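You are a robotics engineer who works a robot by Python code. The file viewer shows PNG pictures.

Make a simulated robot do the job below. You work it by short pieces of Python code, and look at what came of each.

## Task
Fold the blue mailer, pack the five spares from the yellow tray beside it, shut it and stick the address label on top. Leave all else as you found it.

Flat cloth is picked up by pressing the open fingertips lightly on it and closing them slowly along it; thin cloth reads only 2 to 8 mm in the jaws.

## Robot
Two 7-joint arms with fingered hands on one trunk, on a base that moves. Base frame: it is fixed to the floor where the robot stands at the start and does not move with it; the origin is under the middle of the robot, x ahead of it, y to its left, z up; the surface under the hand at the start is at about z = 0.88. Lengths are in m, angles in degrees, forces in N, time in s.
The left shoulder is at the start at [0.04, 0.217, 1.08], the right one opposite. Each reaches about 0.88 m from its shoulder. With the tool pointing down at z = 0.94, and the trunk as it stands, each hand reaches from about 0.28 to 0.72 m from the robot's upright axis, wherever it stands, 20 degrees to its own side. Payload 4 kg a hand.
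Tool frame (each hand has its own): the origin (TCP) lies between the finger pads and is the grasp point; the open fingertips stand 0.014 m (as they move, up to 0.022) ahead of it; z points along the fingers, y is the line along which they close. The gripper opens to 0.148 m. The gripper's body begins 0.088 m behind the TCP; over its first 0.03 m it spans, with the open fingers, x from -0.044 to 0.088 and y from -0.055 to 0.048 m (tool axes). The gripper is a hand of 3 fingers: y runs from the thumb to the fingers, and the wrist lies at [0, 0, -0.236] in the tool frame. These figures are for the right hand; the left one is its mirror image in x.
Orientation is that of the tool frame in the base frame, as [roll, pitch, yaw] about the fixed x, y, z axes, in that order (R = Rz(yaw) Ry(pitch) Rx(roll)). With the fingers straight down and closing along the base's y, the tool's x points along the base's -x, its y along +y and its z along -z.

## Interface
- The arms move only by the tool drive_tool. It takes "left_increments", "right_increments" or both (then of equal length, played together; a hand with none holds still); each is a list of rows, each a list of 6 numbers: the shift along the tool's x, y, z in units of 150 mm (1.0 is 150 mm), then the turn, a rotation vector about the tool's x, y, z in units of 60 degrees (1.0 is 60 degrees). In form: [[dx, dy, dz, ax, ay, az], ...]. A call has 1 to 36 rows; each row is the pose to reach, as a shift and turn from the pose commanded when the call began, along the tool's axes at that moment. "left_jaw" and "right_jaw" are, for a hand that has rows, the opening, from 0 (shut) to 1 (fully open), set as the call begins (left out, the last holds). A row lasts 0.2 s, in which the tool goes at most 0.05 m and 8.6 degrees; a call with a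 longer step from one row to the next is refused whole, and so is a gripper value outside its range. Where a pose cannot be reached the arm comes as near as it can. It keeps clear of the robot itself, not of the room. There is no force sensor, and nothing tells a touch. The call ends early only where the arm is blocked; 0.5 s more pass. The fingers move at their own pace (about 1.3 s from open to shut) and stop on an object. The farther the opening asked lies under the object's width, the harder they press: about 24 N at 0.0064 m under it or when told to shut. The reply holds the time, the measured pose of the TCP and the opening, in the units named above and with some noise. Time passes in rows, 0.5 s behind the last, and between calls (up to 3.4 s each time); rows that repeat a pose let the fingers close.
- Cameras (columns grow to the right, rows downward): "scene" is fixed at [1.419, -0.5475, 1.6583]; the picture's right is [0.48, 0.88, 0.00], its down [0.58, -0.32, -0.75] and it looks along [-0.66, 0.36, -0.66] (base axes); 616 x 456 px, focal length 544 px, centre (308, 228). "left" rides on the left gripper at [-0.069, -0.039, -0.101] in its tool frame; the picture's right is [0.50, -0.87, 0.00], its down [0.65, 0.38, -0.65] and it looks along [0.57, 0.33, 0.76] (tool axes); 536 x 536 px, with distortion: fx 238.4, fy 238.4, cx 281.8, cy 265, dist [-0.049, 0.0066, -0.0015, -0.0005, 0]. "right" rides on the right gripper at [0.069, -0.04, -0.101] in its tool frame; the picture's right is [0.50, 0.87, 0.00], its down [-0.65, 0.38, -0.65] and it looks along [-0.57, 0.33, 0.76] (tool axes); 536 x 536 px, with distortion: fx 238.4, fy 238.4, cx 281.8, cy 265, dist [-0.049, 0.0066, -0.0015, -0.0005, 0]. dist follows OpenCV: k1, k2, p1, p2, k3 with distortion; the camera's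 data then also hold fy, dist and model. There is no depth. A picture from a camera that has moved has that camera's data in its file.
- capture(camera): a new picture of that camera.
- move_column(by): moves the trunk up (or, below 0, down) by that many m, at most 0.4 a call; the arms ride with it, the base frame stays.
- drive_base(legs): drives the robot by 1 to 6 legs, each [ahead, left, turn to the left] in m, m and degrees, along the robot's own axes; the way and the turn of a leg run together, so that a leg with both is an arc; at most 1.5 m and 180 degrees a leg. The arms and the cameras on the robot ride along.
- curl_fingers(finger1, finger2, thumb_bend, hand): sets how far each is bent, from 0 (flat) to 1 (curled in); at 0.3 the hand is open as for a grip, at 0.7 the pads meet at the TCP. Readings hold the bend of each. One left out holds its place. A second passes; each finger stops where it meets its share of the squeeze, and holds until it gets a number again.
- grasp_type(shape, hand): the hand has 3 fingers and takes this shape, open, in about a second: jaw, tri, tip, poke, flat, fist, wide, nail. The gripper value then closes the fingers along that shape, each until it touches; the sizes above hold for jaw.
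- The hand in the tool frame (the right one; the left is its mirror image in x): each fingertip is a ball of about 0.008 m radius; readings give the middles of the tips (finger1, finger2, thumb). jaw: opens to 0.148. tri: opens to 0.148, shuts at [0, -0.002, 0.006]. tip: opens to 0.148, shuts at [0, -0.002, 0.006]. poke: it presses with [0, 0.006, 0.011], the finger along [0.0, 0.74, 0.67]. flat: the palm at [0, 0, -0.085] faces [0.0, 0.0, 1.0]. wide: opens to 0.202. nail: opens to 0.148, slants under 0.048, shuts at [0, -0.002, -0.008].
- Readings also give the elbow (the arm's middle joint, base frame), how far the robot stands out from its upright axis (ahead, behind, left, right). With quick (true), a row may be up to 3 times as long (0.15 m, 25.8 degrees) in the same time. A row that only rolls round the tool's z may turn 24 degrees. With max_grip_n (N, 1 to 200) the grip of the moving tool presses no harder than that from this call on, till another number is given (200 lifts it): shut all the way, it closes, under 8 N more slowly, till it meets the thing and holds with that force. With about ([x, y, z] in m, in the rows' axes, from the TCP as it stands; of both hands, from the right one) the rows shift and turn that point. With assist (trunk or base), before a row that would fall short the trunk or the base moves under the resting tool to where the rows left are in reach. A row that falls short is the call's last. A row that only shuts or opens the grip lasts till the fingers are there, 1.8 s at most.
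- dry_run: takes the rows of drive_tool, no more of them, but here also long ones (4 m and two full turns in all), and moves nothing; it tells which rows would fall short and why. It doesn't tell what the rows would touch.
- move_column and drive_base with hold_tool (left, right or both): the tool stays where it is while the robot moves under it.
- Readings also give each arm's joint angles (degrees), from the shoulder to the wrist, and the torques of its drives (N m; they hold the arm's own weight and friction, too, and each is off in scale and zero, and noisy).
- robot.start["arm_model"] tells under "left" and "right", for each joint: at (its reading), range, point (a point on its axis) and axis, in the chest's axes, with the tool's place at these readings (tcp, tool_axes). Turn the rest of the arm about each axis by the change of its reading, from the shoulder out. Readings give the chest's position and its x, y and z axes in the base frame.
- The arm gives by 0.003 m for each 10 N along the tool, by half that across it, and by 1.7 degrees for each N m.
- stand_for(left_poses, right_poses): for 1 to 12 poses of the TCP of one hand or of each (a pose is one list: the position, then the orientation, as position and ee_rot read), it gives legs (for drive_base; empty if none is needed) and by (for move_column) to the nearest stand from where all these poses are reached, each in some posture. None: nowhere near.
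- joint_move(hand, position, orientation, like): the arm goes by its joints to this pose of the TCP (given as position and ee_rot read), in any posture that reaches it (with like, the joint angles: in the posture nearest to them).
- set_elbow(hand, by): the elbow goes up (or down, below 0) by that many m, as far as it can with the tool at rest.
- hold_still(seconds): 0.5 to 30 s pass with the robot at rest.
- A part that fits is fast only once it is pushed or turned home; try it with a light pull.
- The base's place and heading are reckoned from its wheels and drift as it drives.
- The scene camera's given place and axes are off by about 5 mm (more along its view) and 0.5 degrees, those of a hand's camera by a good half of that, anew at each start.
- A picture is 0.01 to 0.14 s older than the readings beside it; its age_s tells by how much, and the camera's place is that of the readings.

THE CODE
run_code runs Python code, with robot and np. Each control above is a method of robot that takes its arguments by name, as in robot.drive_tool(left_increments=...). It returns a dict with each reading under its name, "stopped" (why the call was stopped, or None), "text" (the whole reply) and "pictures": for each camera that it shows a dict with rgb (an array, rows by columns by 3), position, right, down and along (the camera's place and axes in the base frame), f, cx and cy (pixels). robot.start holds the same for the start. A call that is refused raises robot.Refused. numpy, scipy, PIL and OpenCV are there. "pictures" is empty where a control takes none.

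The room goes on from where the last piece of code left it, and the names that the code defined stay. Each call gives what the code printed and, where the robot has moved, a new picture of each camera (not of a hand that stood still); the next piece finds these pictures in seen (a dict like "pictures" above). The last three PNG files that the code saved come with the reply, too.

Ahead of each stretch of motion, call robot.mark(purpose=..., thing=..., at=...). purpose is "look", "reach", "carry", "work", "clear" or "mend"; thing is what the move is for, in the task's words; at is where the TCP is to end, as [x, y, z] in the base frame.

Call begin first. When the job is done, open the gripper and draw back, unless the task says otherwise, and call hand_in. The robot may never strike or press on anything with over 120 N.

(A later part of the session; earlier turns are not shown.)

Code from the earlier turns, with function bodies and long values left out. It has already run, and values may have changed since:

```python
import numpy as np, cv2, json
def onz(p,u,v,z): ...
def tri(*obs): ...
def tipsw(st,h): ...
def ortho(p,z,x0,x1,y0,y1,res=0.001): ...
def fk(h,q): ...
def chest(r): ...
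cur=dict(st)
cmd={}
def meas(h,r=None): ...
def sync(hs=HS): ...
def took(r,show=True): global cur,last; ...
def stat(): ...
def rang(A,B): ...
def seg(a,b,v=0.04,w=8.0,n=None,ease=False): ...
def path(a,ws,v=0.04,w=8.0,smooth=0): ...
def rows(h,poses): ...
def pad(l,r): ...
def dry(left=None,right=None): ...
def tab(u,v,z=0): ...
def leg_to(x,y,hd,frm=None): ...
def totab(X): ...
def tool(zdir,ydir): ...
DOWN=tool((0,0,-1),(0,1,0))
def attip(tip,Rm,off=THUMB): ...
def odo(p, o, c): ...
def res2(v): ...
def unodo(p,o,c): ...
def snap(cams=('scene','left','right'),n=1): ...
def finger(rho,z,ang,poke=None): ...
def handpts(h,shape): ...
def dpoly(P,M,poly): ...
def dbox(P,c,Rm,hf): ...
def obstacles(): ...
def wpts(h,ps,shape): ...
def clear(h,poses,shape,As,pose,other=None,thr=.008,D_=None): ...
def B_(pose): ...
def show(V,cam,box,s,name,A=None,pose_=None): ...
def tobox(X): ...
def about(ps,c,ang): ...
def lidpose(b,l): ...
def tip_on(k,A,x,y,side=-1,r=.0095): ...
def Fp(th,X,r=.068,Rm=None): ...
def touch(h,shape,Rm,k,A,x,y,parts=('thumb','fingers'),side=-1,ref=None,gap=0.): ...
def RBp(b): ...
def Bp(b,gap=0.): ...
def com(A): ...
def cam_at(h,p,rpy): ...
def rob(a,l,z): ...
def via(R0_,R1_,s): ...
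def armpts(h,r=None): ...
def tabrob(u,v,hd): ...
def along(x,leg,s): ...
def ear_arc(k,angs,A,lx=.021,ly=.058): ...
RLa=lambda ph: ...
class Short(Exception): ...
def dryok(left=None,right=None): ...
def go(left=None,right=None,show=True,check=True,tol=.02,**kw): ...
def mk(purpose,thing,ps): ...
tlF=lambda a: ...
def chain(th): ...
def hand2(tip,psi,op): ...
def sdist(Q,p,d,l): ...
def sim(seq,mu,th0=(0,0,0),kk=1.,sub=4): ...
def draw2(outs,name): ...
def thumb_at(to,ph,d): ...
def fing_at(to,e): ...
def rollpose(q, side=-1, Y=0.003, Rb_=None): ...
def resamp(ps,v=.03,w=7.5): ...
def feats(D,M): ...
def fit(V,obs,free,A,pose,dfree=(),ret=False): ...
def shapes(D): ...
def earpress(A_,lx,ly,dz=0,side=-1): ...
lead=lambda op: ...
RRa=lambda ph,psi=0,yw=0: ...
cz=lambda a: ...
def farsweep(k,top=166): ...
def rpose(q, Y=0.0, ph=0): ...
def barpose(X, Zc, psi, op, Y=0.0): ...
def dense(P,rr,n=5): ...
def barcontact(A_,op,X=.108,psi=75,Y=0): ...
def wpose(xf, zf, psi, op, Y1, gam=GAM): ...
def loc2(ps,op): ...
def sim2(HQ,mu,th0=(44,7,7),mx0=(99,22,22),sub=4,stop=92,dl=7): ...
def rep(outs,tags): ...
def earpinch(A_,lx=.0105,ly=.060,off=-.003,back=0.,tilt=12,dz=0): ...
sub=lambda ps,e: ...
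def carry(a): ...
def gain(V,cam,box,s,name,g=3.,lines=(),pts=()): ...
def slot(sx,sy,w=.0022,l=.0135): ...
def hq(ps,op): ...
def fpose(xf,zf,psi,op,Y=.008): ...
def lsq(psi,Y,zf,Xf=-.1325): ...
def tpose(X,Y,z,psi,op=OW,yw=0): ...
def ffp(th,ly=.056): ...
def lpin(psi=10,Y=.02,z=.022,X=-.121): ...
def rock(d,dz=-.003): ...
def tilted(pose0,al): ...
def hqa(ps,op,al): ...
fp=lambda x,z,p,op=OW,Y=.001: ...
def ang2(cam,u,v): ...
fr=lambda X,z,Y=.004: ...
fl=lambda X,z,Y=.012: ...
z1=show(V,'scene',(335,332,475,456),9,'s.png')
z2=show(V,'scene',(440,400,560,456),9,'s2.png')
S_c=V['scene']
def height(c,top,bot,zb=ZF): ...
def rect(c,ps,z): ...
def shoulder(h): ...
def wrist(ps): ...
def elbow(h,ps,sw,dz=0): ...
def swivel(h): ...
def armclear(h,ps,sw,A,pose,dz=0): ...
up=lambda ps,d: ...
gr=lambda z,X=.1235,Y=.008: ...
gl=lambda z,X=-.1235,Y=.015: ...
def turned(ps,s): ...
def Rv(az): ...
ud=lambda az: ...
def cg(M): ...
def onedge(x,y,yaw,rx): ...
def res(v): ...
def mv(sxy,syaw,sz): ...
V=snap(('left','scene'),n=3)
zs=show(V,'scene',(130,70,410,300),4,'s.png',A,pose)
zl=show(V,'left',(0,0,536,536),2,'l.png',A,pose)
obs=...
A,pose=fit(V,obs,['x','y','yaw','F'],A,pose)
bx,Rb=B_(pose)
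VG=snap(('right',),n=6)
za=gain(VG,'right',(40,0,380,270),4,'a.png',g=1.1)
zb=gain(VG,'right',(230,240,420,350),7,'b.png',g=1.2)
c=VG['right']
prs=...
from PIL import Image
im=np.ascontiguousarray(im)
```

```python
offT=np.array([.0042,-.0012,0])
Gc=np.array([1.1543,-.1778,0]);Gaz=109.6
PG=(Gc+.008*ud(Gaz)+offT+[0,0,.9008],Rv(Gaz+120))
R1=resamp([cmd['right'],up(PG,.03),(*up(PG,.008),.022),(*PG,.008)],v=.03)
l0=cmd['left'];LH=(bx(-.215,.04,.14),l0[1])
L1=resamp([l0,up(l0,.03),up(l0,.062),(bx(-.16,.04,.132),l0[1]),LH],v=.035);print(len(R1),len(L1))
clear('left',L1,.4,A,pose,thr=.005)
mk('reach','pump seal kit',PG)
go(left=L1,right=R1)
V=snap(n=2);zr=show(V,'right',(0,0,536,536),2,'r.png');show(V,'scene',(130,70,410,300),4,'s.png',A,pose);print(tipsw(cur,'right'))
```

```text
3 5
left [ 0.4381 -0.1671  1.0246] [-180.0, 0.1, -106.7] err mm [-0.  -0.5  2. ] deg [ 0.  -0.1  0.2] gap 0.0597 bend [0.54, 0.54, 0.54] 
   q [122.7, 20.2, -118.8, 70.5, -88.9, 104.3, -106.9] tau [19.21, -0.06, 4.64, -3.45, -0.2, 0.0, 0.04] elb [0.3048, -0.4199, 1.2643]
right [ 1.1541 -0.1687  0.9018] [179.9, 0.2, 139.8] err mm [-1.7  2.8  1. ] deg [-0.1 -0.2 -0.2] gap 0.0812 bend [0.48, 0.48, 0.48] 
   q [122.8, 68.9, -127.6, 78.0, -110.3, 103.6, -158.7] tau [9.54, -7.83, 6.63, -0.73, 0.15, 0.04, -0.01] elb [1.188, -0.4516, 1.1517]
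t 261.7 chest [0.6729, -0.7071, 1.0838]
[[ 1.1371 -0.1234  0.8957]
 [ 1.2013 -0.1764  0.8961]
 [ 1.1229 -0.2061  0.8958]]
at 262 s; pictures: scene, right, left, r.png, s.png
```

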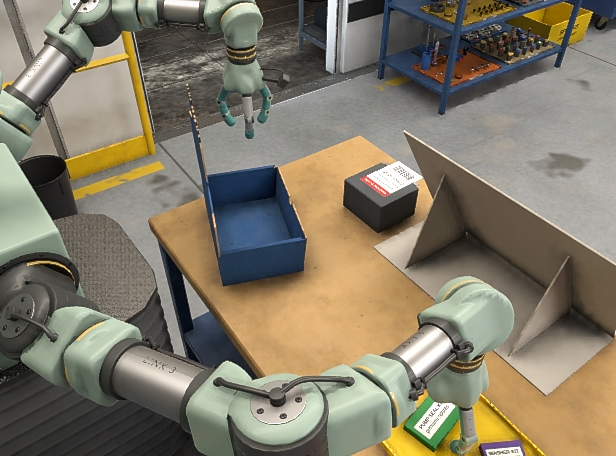

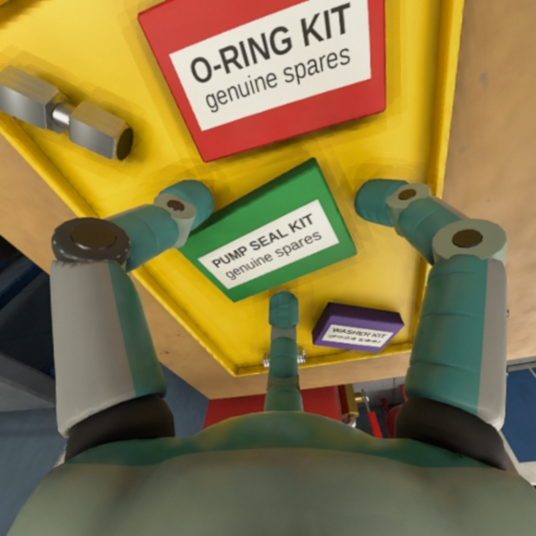

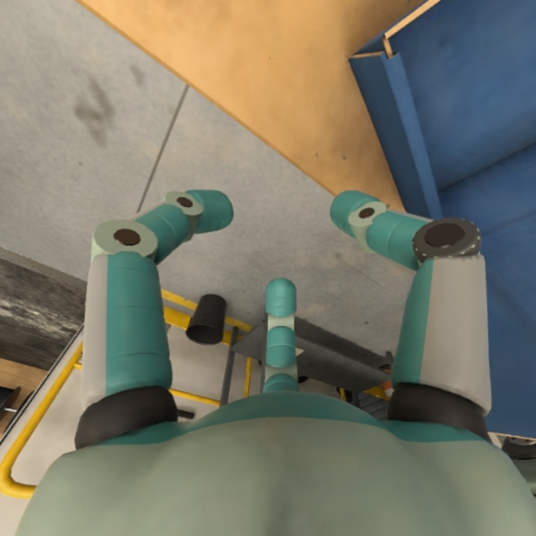

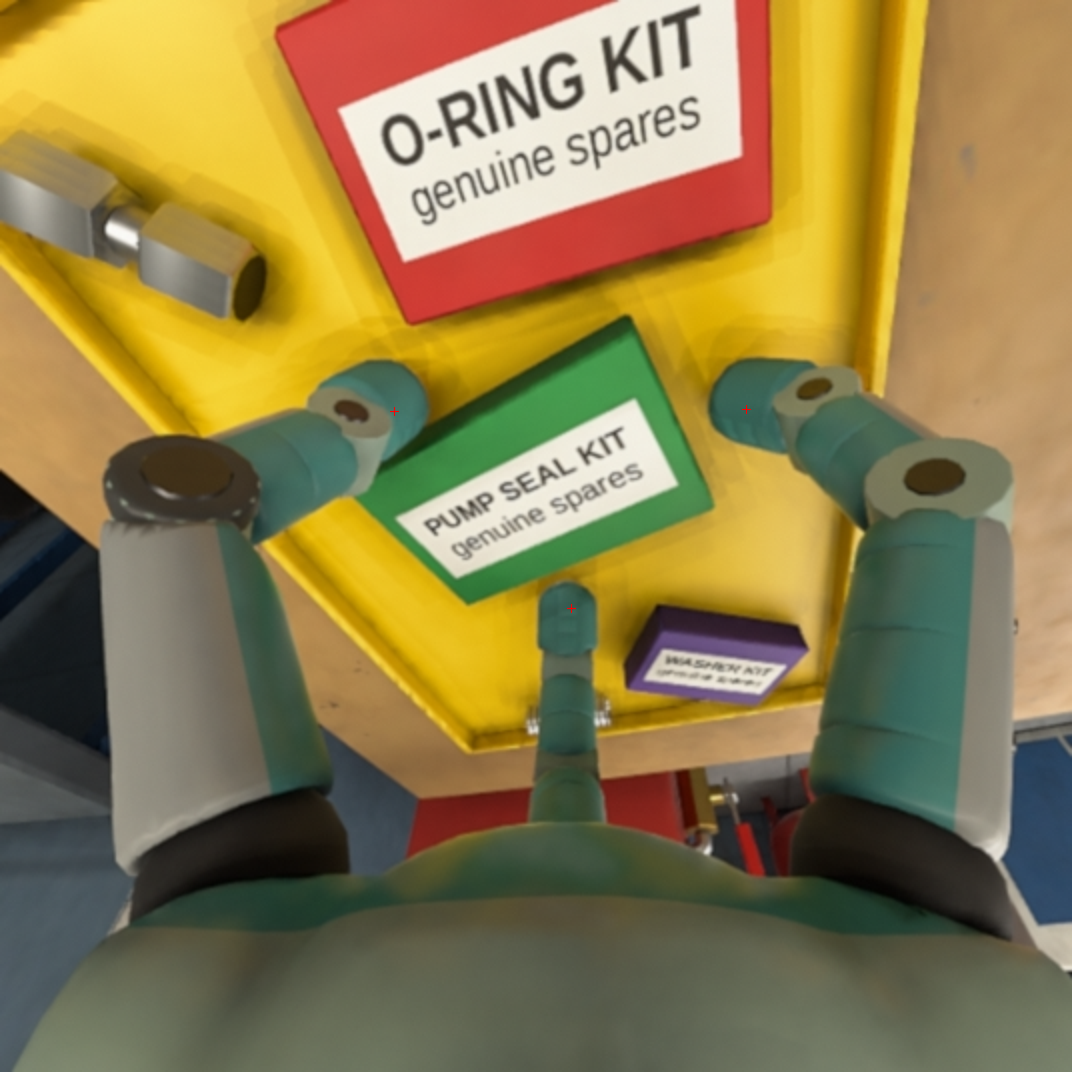

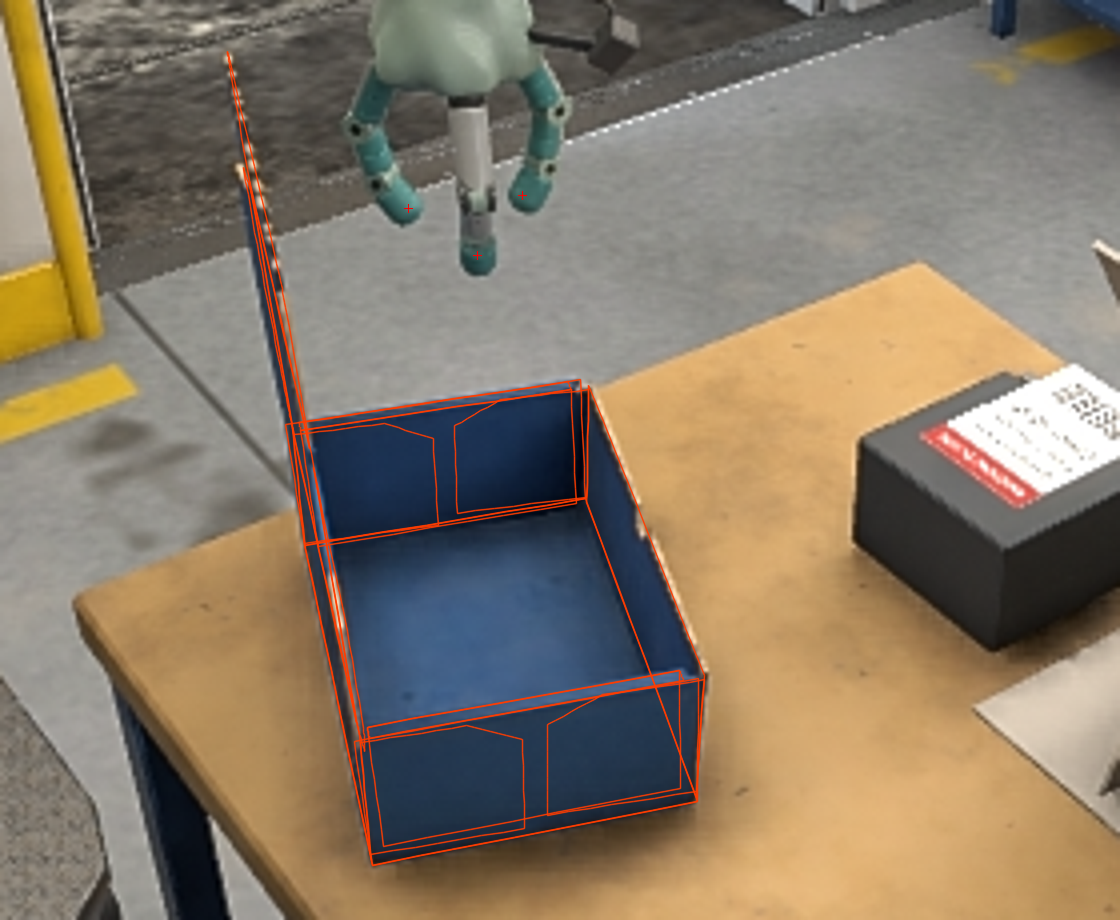

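```python
c2_=V['right']
for k,(a,b) in {'red0':(za(668,226),zr(277,35)),'red3':(za(808,590),zr(411,324)),'red2':(za(1282,434),zr(770,220)),'lab0':(za(735,315),zr(339,108)),'lab3':(za(803,505),zr(406,262)),'lab2':(za(1241,357),zr(742,156)),'g2':(za(1232,856),zr(713,508)),'g3':(za(866,1033),zr(469,604)),'p0':(zb(708,206),zr(652,640)),'p0b':(zb(695,150),zr(657,606)),'traycorner':(zb(155,660),zr(470,750))}.items(): print(k,tri((c,*a),(c2_,*b)))
ps=meas('right');print(robot.capture(camera='right')['pictures']['right']['position']-ps[1]@[.069,-.04,-.101])
```

```text
red0 (array([ 1.0591, -0.1969,  0.9007]), [0.000257935924126245, 0.00025793592412633187])
red3 (array([ 1.1037, -0.1924,  0.9014]), [0.00045811844779794584, 0.0004581184477978248])
red2 (array([ 1.1002, -0.1173,  0.8845]), [2.171917346264107e-05, 2.1719173462492447e-05])
lab0 (array([ 1.0694, -0.1912,  0.9022]), [0.00011458103033357408, 0.00011458103033352743])
lab3 (array([ 1.0929, -0.1899,  0.8994]), [0.0002419339984111893, 0.00024193399841105858])
lab2 (array([ 1.0888, -0.1231,  0.8832]), [0.00044695371526628494, 0.0004469537152657863])
g2 (array([ 1.1661, -0.1299,  0.8957]), [0.0005345962861942872, 0.0005345962861942695])
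g3 (array([ 1.1928, -0.2087,  0.8969]), [0.00055768065514634, 0.0005576806551463744])
p0 (array([ 1.2084, -0.1491,  0.9076]), [0.0021923705235468672, 0.0021923705235467575])
p0b (array([ 1.2201, -0.1464,  0.884 ]), [0.0004765091768489252, 0.0004765091768489508])
traycorner (array([ 1.3191, -0.2505,  0.8868]), [0.00023447815191486674, 0.00023447815191469788])
[ 1.1543 -0.1713  0.8996]
at 262 s; pictures: none, as the robot has not moved
```

```python
go(right=[PG],right_jaw=0,max_grip_n=10,show=False);print(cur['right_fingertips'],cur['right_bend'],cur['time_s'])
PU=up(PG,.035)
mk('carry','pump seal kit',(bx(-.044,.0,.016),None))
go(right=resamp([PG,(*up(PG,.008),.008),PU],v=.027),show=False);print(cur['right_fingertips'],cur['right_bend'],cur['time_s'])
V=snap(('right',),n=2);zr=show(V,'right',(0,0,536,536),2,'r.png')
```

```text
[[0.0342, 0.0208, 0.0062], [-0.0335, 0.0188, 0.0061], [0.0004, -0.0382, 0.0059]] [0.53, 0.54, 0.53] 263.1
[[0.0337, 0.0194, 0.0058], [-0.0335, 0.0188, 0.0061], [0.0004, -0.0382, 0.0059]] [0.53, 0.54, 0.53] 264.1
at 264 s; pictures: scene, right, r.png
```

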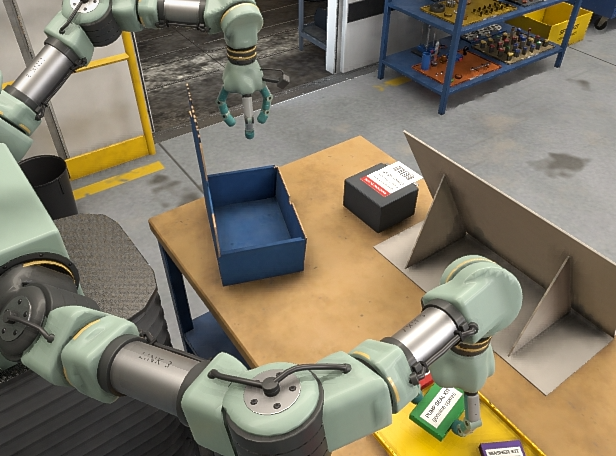

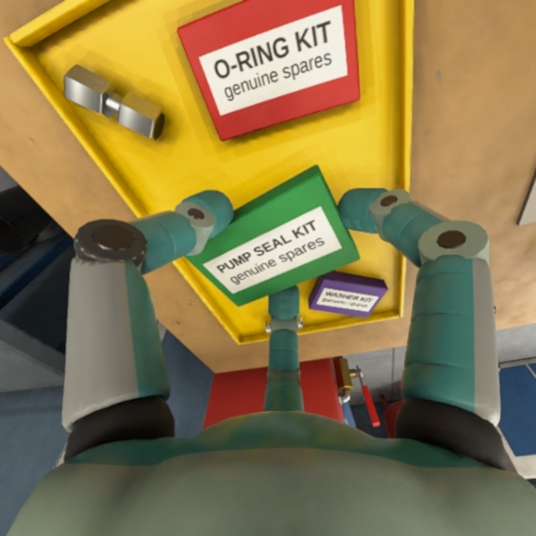

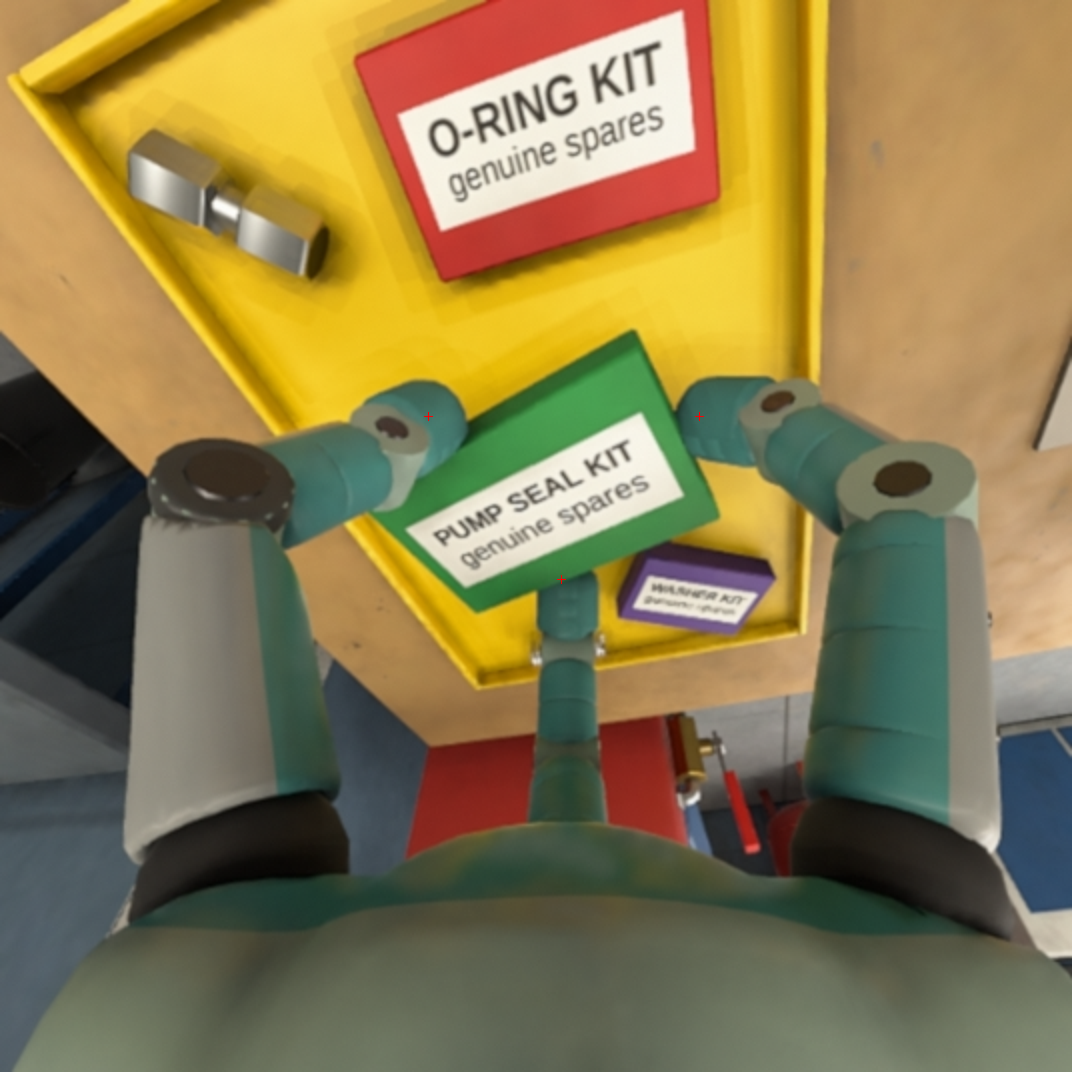

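```python
offB=np.array([.003,0,0]);YAW=pose[3]
def boxp(X,Y,z,az): return (bx(X,Y,0)*[1,1,0]+[0,0,z]+offB,Rv(YAW+az))
def carry_in(P,zc=1.006,v=.048):
    a=cmd['right'];top=(np.r_[P[0][:2],zc],P[1]);d=top[0]-a[0];d[2]=0;n=np.linalg.norm(d);u=d/n
    ws=[a,(a[0]+.03*u+[0,0,max(0,.968-a[0][2])],via(a[1],P[1],.05)),(np.r_[(a[0]+.14*u)[:2],zc+.008],via(a[1],P[1],.3)),(top[0]-.05*u+[0,0,.006],via(a[1],P[1],.97)),(top[0]-.008*u+[0,0,-.006],P[1],.04),(up(top,-.03)[0],P[1],.03),(*up(P,.012),.034),(*P,.008)]
    return resamp(ws,v=v,w=8.3)
PGb=boxp(-.042,.002,.8988,210)
R1=carry_in(PGb);print(len(R1))
clear('right',R1,.45,A,pose,other=('left',cmd['left'],.4),thr=.008)
print([min(armclear('right',q,sw,A,pose).values()) for q in R1[-6::2] for sw in(25,40)])
mk('carry','pump seal kit',PGb)
go(right=R1)
V=snap(n=2);zr=show(V,'right',(0,0,536,536),2,'r.png',A,pose);show(V,'scene',(130,70,410,300),4,'s.png',A,pose);print([tobox(t).round(4) for t in tipsw(cur,'right')],swivel('right'))
```

```text
17
   right ('body', 'other-thumb') min 14.9 mm at 13 rows 13 - 13
   right ('thumb', 'base') min 0.7 mm at 16 rows 16 - 16
   right ('thumb', 'table') min 3.3 mm at 16 rows 16 - 16
   right ('fingers', 'base') min 0.7 mm at 16 rows 16 - 16
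   right ('fingers', 'table') min 3.3 mm at 16 rows 16 - 16
[0.106, 0.105, 0.084, 0.081, 0.083, 0.079]
left [ 0.4362 -0.1659  1.0232] [-180.0, 0.0, -106.7] err mm [-1.9  0.7  0.6] deg [0.  0.  0.2] gap 0.0597 bend [0.54, 0.54, 0.54] 
   q [122.8, 20.2, -118.8, 70.7, -88.9, 104.4, -106.7] tau [18.75, -0.02, 5.18, -3.69, -0.18, 0.01, 0.08] elb [0.3057, -0.4198, 1.2621]
right [ 0.596  -0.2446  0.8979] [179.8, 0.1, 106.4] err mm [-4.5 -0.8 -0.9] deg [-0.2 -0.1  0.1] gap 0.0614 bend [0.54, 0.54, 0.53] 
   q [105.0, 11.6, -100.9, 94.5, -105.8, 97.8, -47.2] tau [13.56, 2.33, 7.62, -0.86, 0.13, -0.22, 0.04] elb [0.873, -0.2848, 1.1742]
t 268.7 chest [0.6718, -0.7059, 1.0833]
[array([-0.0433,  0.0403,  0.0102]), array([-0.0103, -0.0188,  0.0093]), array([-0.0766, -0.0178,  0.0093])] 17
at 269 s; pictures: scene, right, r.png, s.png
```

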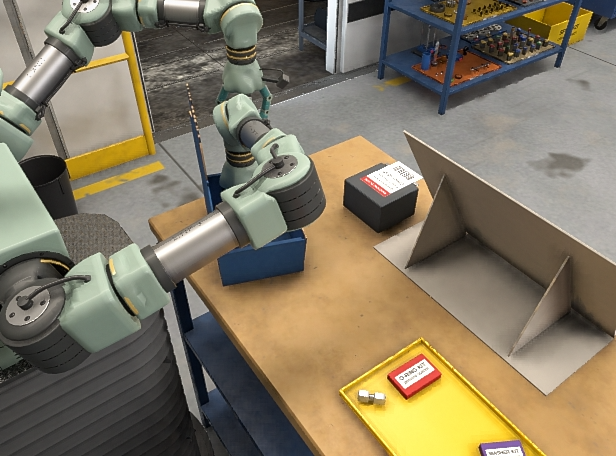

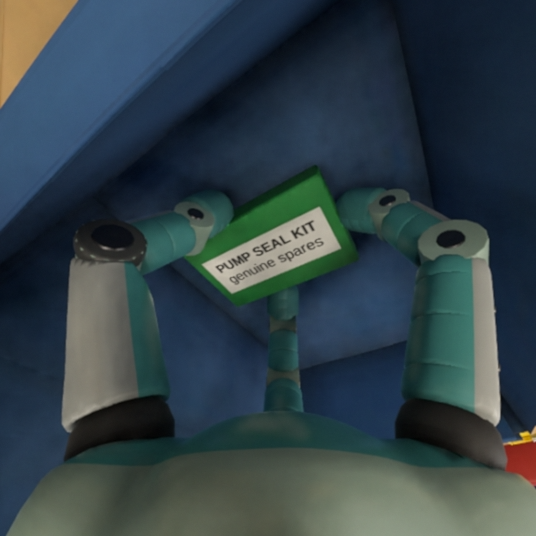

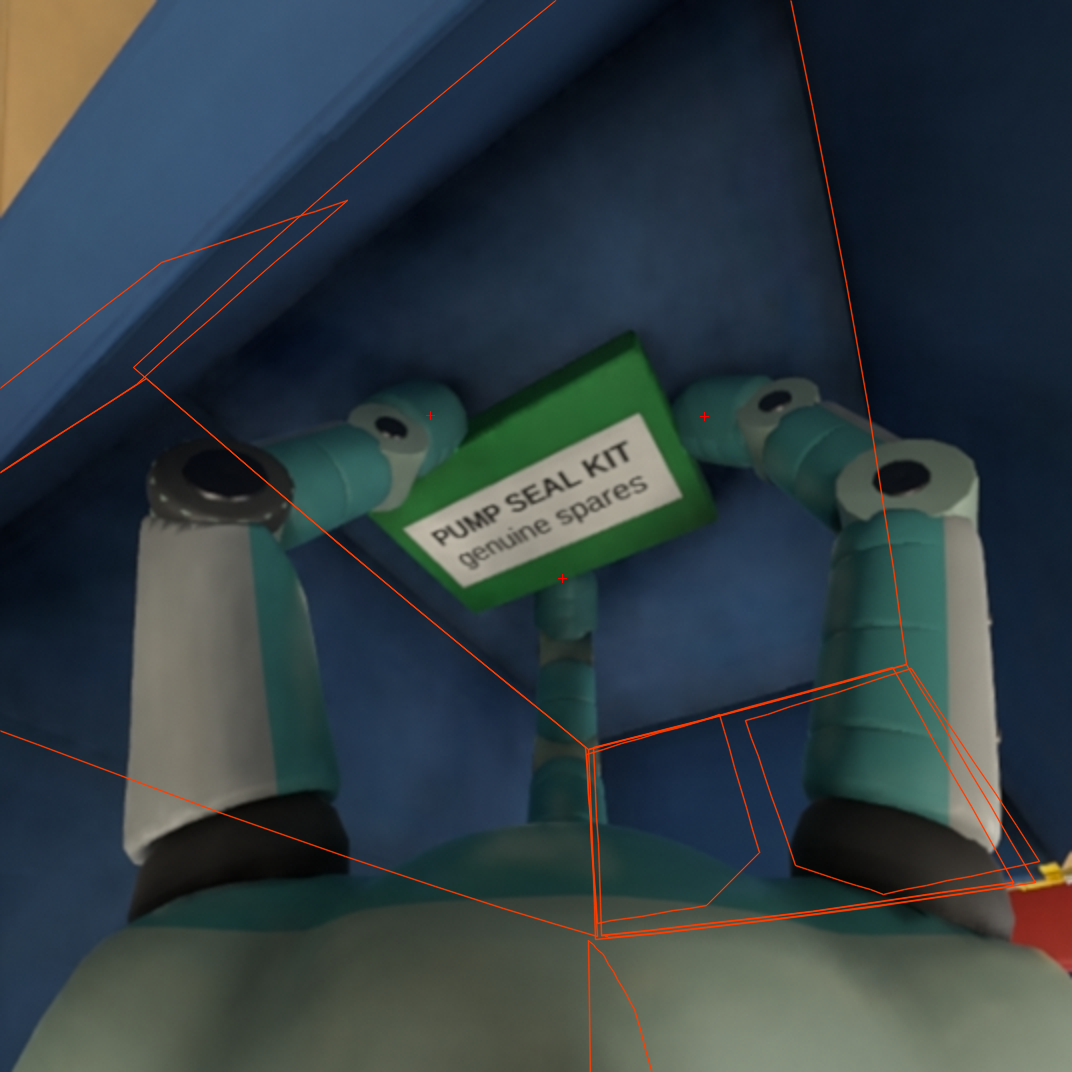

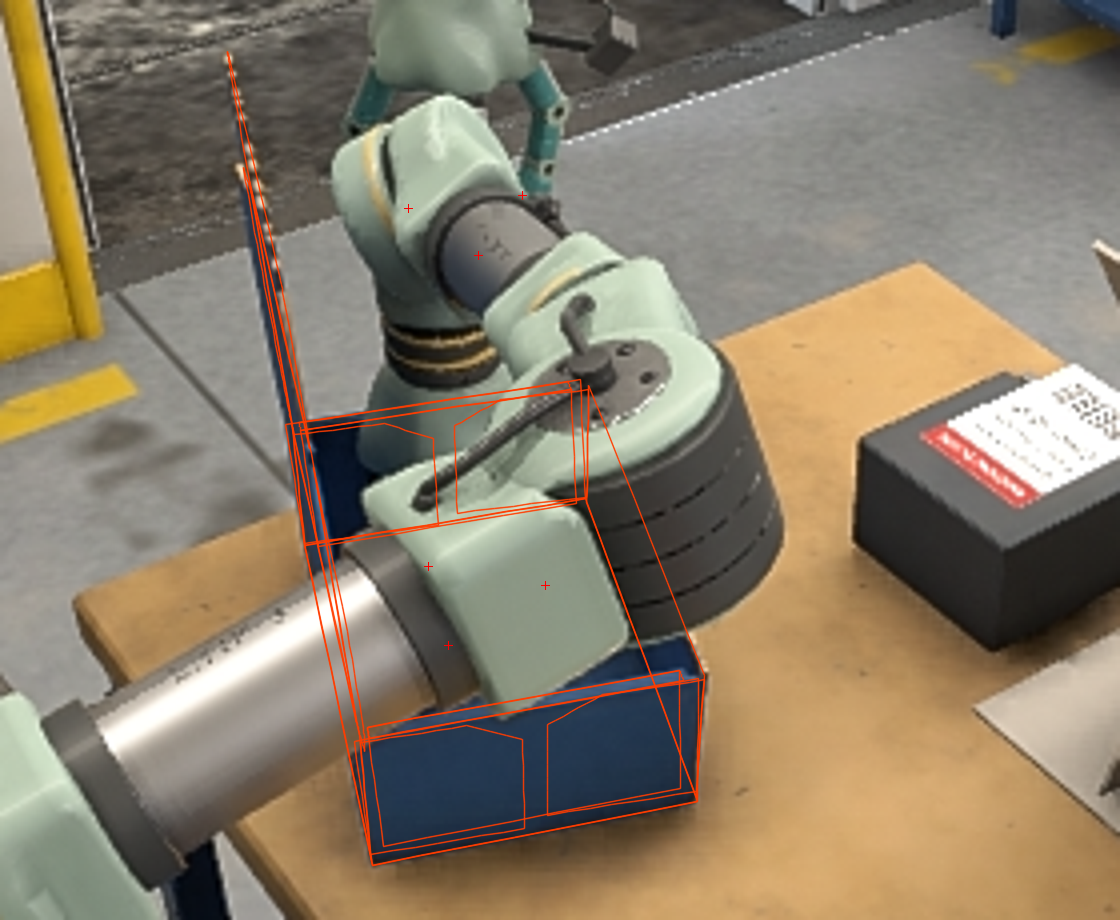

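```python
mk('clear','pump seal kit',up(PGb,.1))
go(right=[PGb],right_jaw=.47,show=False);T_=np.array(cur['right_fingertips']);print(T_,np.linalg.norm(T_[:,:2],axis=1))
assert np.linalg.norm(T_[:,:2],axis=1).min()>.041
def carry_out(P,zc=1.002,v=.048):
    a=cmd['right'];top=(np.r_[a[0][:2],zc],a[1]);d=P[0]-a[0];d[2]=0;n=np.linalg.norm(d);u=d/n
    ws=[a,(*up(a,.02),.02),(up(top,-.02)[0],a[1],.04),(top[0]+.025*u,via(a[1],P[1],.04)),(top[0]+.24*u+[0,0,.002],via(a[1],P[1],.5)),(P[0]-.04*u+[0,0,.03],via(a[1],P[1],.97)),(*P,.03)]
    return resamp(ws,v=v,w=8.3)
Rc=np.array([1.0784,-.1589,0]);Raz=95.4
HR=(Rc-.008*ud(Raz)+np.array([.003,0,.928]),Rv(Raz+60))
R1=carry_out(HR);print(len(R1));clear('right',R1,.47,A,pose,thr=.005)
mk('reach','O-ring kit',HR)
go(right=R1)
V=snap(n=4);zr=show(V,'right',(0,0,536,536),2,'r.png');show(V,'scene',(130,70,410,300),4,'s.png',A,pose)
```

```text
[[ 0.0369  0.0209  0.0053]
 [-0.036   0.0201  0.0057]
 [-0.0002 -0.0426  0.0062]] [0.0424 0.0412 0.0426]
14
left [ 0.4366 -0.1667  1.0234] [179.9, 0.0, -106.7] err mm [-1.5 -0.1  0.8] deg [-0.1 -0.   0.2] gap 0.0597 bend [0.54, 0.54, 0.54] 
   q [122.7, 20.1, -118.8, 70.5, -88.9, 104.4, -106.9] tau [19.81, -0.14, 5.19, -3.47, -0.17, -0.08, 0.12] elb [0.3067, -0.4199, 1.2606]
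right [ 1.0799 -0.1677  0.9294] [-180.0, 0.0, 65.5] err mm [-2.3 -0.8  1.4] deg [ 0.  -0.  -0.1] gap 0.0695 bend [0.52, 0.52, 0.51] 
   q [120.4, 65.5, -118.6, 86.2, -113.3, 109.5, -74.5] tau [9.97, -6.79, 7.64, -0.9, 0.15, -0.04, 0.03] elb [1.1777, -0.434, 1.1626]
t 273.8 chest [0.6736, -0.7062, 1.0838]
at 274 s; pictures: scene, right, r.png, s.png
```

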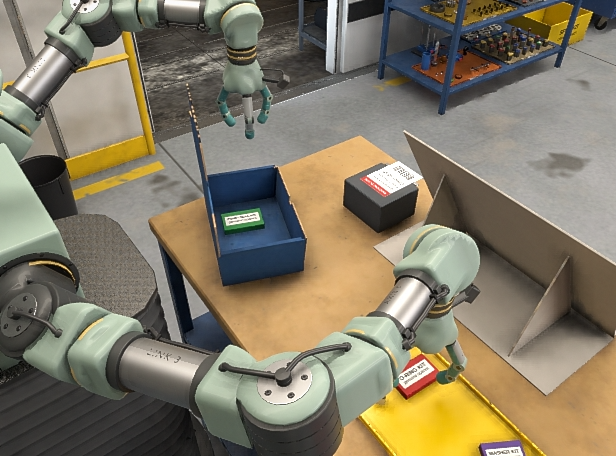

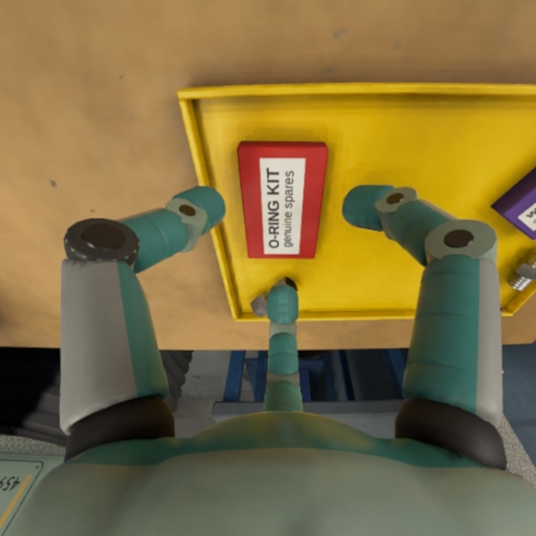

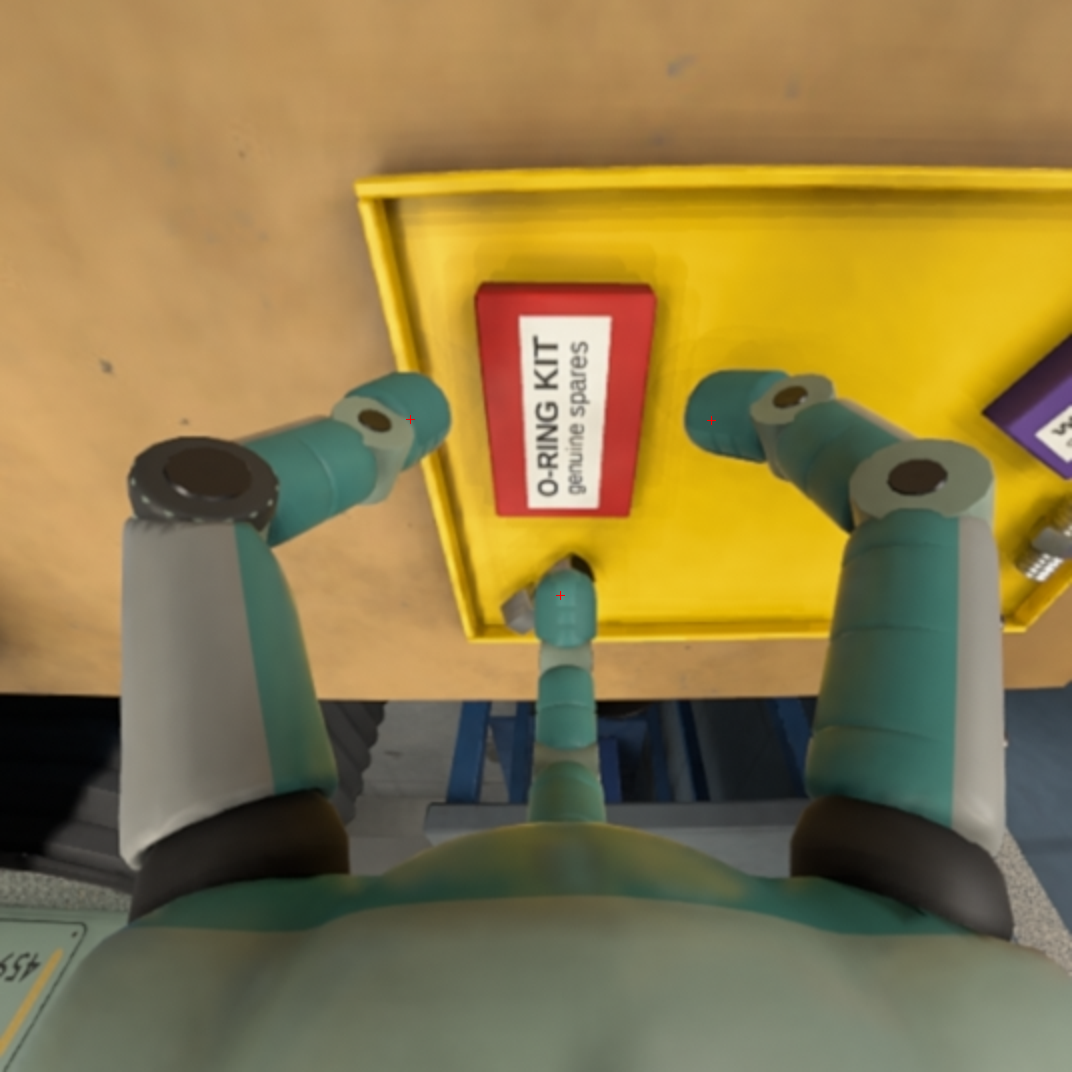

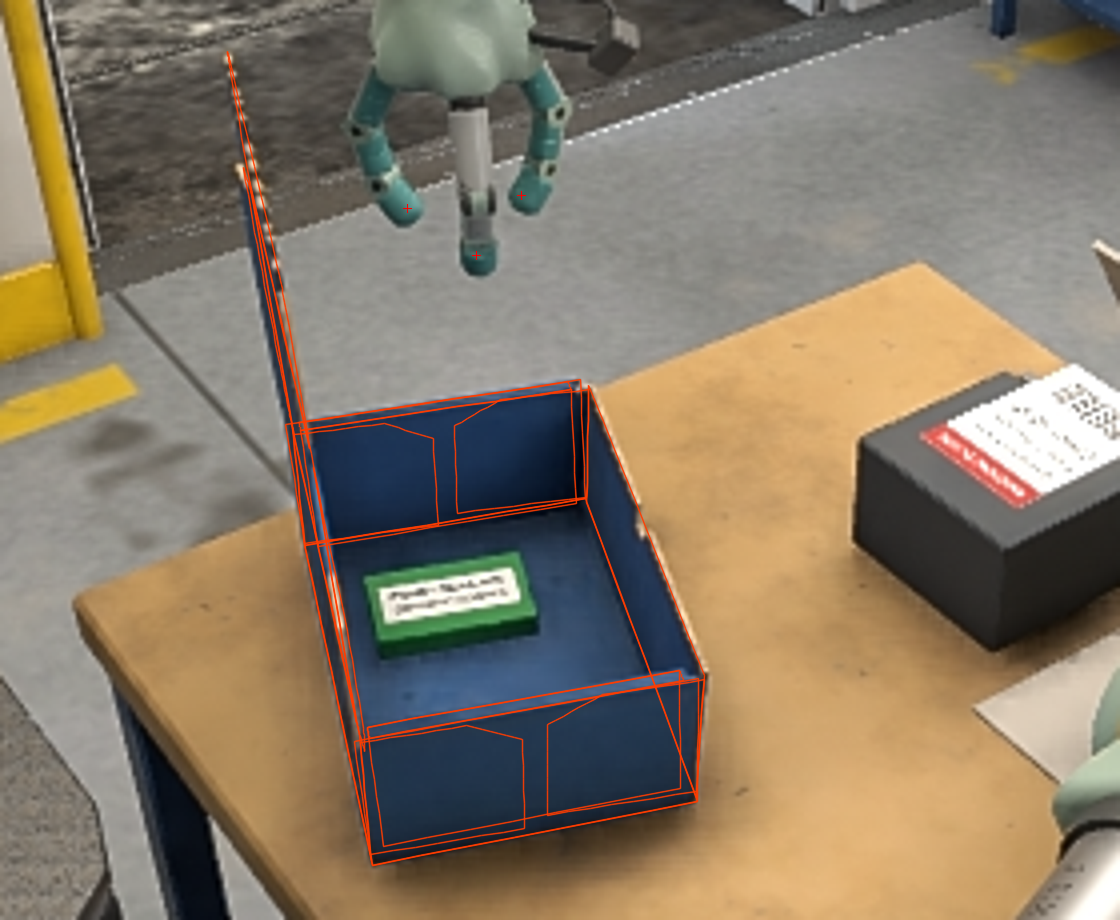

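```python
c=V['right'];VR=V
def settled():
    ps=meas('right');return np.mean([robot.capture(camera='right')['pictures']['right']['position'] for i in range(3)],0)-ps[1]@[.069,-.04,-.101]
Pr=rect(c,[zr(497,515),zr(475,294),zr(657,292),zr(630,516)],.896)
e=ud(95.4);n=ud(5.4);C=Pr.mean(0)
for nm,p,z in(('rimtop',(383,200),.89),('rimtop',(420,372),.89),('rimtop',(478,630),.89),('rimbase',(396,200),.884),('rimbase',(426,372),.884),('rimout',(356,185),.89),('fit',(574,553),.886)): X=onz(c,*zr(*p),z);print(nm,X.round(4),round((X-C)@n,4),round((X-C)@e,4))
st=settled();print(st,st-cmd['right'][0],[(round((st+meas('right')[1]@t-C)@n,4),round((st+meas('right')[1]@t-C)@e,4)) for t in np.array(cur['right_fingertips'])])
gain(V,'right',(456,150,536,330),6,'r.png',g=1.2)
```

```text
[ 1.0803 -0.1616  0.896 ] L 0.0743 W 0.0475 ang 95.2 5.8
rimtop [ 1.0303 -0.1089  0.89  ] -0.0448 0.0572
rimtop [ 1.0356 -0.1525  0.89  ] -0.0436 0.0133
rimtop [ 1.0508 -0.2766  0.89  ] -0.0402 -0.1117
rimbase [ 1.0317 -0.1094  0.884 ] -0.0434 0.0566
rimbase [ 1.0358 -0.155   0.884 ] -0.0436 0.0108
rimout [ 1.0241 -0.1063  0.89  ] -0.0507 0.0603
fit [ 1.0906 -0.2261  0.886 ] 0.0043 -0.0651
[ 1.0799 -0.1682  0.9287] [-0.0023 -0.0013  0.0007] [(np.float64(0.0355), np.float64(0.0151)), (np.float64(-0.0012), np.float64(-0.0495)), (np.float64(-0.038), np.float64(0.0146))]
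at 274 s; pictures: r.png
```

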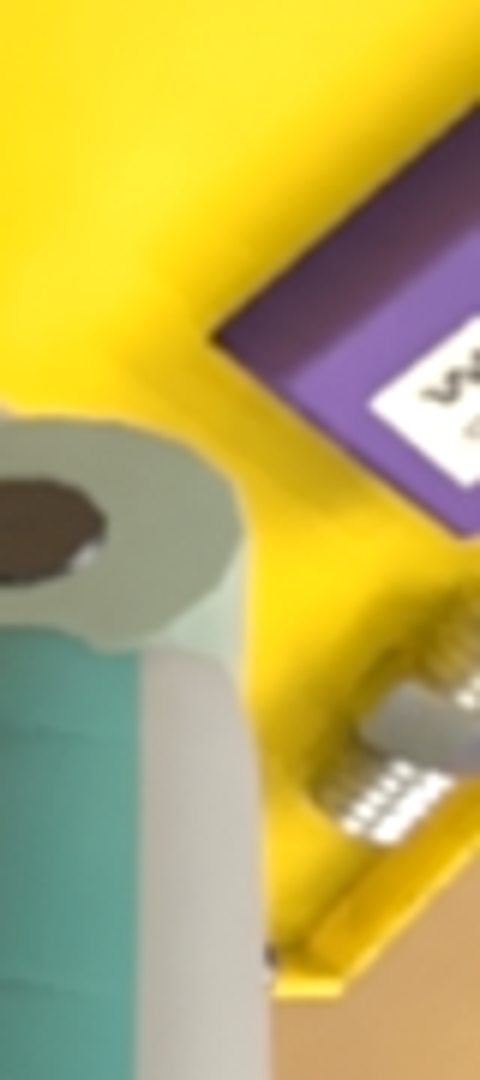

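```python
PR=(np.r_[(HR[0]+.0038*n)[:2],.9005],HR[1])
go(right=[up(PR,.018),up(PR,.007),PR],show=False)
st=settled();print(st,st-PR[0],[(round(float((st+meas('right')[1]@t-C)@n),4),round(float((st+meas('right')[1]@t-C)@e),4)) for t in np.array(cur['right_fingertips'])])
Vh=snap(('right',),n=1)
assert st[2]<.9012
go(right=[PR],right_jaw=0,max_grip_n=10,show=False);print(cur['right_fingertips'],cur['right_bend'],cur['time_s'])
mk('carry','O-ring kit',(bx(-.044,.0,.029),None))
go(right=resamp([PR,(*up(PR,.008),.008),up(PR,.035)],v=.027),show=False);print(cur['right_fingertips'],cur['right_bend'],cur['time_s'])
V=snap(('right',),n=2);zr=show(V,'right',(0,0,536,536),2,'r.png')
```

```text
[ 1.083  -0.1681  0.9012] [-0.003  -0.0016  0.0007] [(0.0386, 0.0149), (0.0019, -0.0497), (-0.0349, 0.0144)]
Traceback (most recent call last):
  File "code175", line 5, in <module>
    assert st[2]<.9012
           ^^^^^^^^^^^
AssertionError
at 275 s; pictures: scene, right
```

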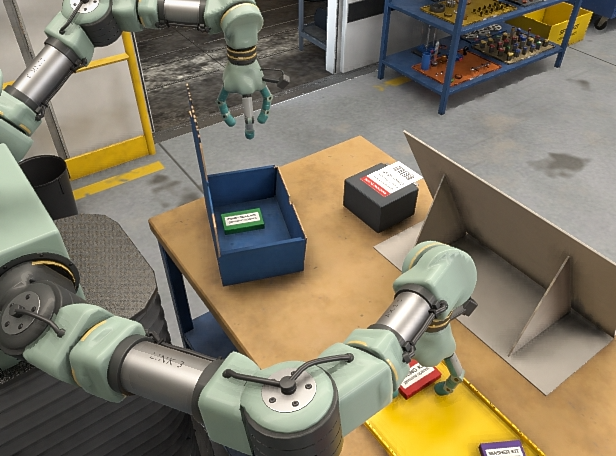

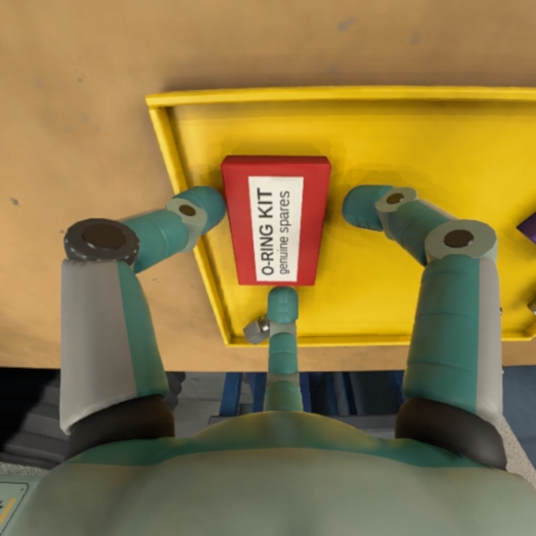

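```python
PR=(PR[0]+[.0008,0,-.002],PR[1])
go(right=[PR]*4,right_jaw=0,max_grip_n=10,show=False);print(cur['right_fingertips'],cur['right_bend'],cur['time_s'],settled())
mk('carry','O-ring kit',(bx(-.044,.0,.029),None))
go(right=resamp([PR,(*up(PR,.008),.008),up(PR,.035)],v=.027),show=False);print(cur['right_fingertips'],cur['right_bend'],cur['time_s'])
V=snap(('right','scene'),n=2);zr=show(V,'right',(0,0,536,536),2,'r.png')
```

```text
[[0.0296, 0.0168, 0.005], [-0.0284, 0.0169, 0.0047], [0.0002, -0.0341, 0.0053]] [0.56, 0.56, 0.56] 276.1 [ 1.083  -0.1688  0.9003]
[[0.0296, 0.0168, 0.005], [-0.0284, 0.0169, 0.0047], [0.0009, -0.0344, 0.0052]] [0.56, 0.56, 0.56] 277.2
at 277 s; pictures: scene, right, r.png
```

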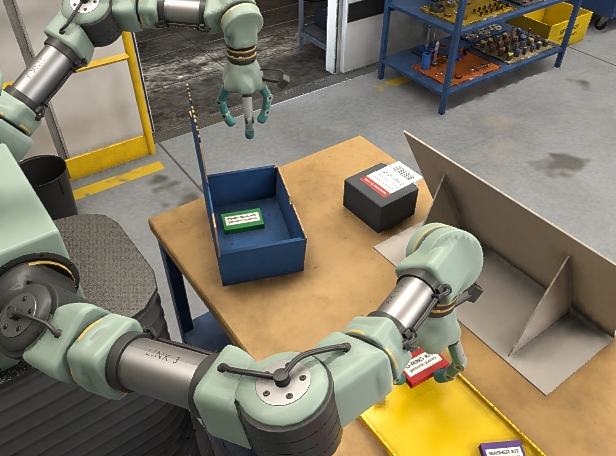

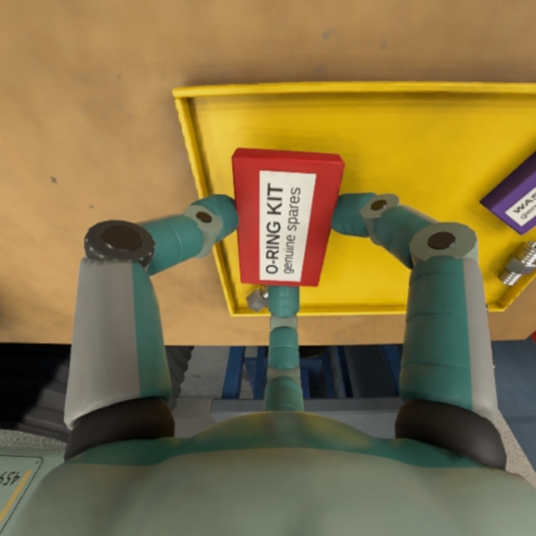

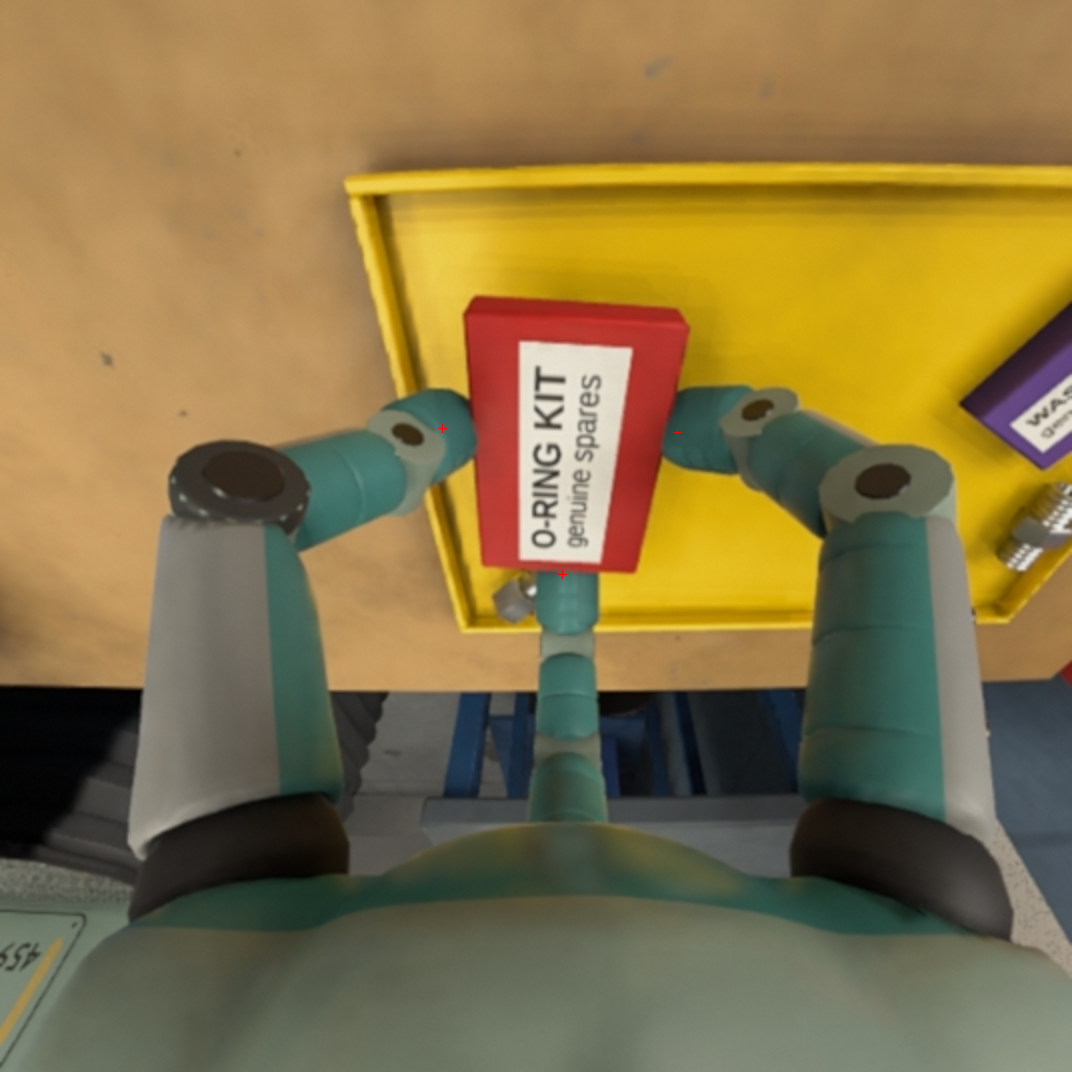

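```python
PRb=boxp(-.041,-.004,.9118,153)
R1=carry_in(PRb);clear('right',R1,.42,A,pose,other=('left',cmd['left'],.4),thr=.004)
mk('carry','O-ring kit',PRb)
go(right=R1,show=False);print(settled()-PRb[0],[tobox(t).round(4) for t in tipsw(cur,'right')],swivel('right'))
Vh=snap(('right',),n=1);show(Vh,'right',(0,0,536,536),2,'r0.png')
mk('clear','O-ring kit',up(PRb,.09))
go(right=[PRb],right_jaw=.42,show=False);T_=np.array(cur['right_fingertips']);print(np.linalg.norm(T_[:,:2],axis=1))
Pc=np.array([1.2486,-.1266,0]);Paz=67.2
for th in(Paz+60,Paz+180,Paz-60,Paz+120,Paz):
    print(th,dryok(None,[(Pc+[0,0,.93],Rv(th))])[1][:200],dryok(None,[(Pc+[0,0,.90],Rv(th))])[1][:60])
print(np.linalg.norm(wrist((Pc+[0,0,.93],DOWN))-shoulder('right')))
```

```text
right ('fingers', 'L') min 3.2 mm at 12 rows 11 - 13
   right ('fingers', 'B') min 3.0 mm at 13 rows 13 - 14
[-0.007  -0.0009 -0.001 ] [array([-0.0164,  0.0132,  0.0246]), array([-0.0437, -0.0393,  0.0242]), array([-0.0746,  0.0097,  0.0232])] 12
[0.0392 0.0387 0.0376]
127.2 every row is in reach
right fingertips at the last pose, as now bent (base frame): [[1.284, -0.12, 0.927], [1.229, -0.161, 0.926], [1.222, -0.096, 0.926]] every row is in reach
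right fingertips at the last pose, as 
247.2 right hand would fall short: row 1 (row 1: joint 7 at its end (1 is at the shoulder); short by 0.076 m and 13.0 degrees; another posture of the arm reaches the last pose; with assist the robot looks f right hand would fall short: row 1 (row 1: joint 3, 7 at its
7.200000000000003 every row is in reach
right fingertips at the last pose, as now bent (base frame): [[1.23, -0.162, 0.927], [1.223, -0.094, 0.926], [1.283, -0.121, 0.926]] every row is in reach
right fingertips at the last pose, as 
187.2 every row is in reach
right fingertips at the last pose, as now bent (base frame): [[1.259, -0.09, 0.927], [1.267, -0.157, 0.926], [1.207, -0.131, 0.926]] every row is in reach
right fingertips at the last pose, as 
67.2 every row is in reach
right fingertips at the last pose, as now bent (base frame): [[1.269, -0.156, 0.927], [1.207, -0.129, 0.926], [1.26, -0.091, 0.926]] every row is in reach
right fingertips at the last pose, as 
0.6361718591871981
at 282 s; pictures: scene, right, r0.png
```

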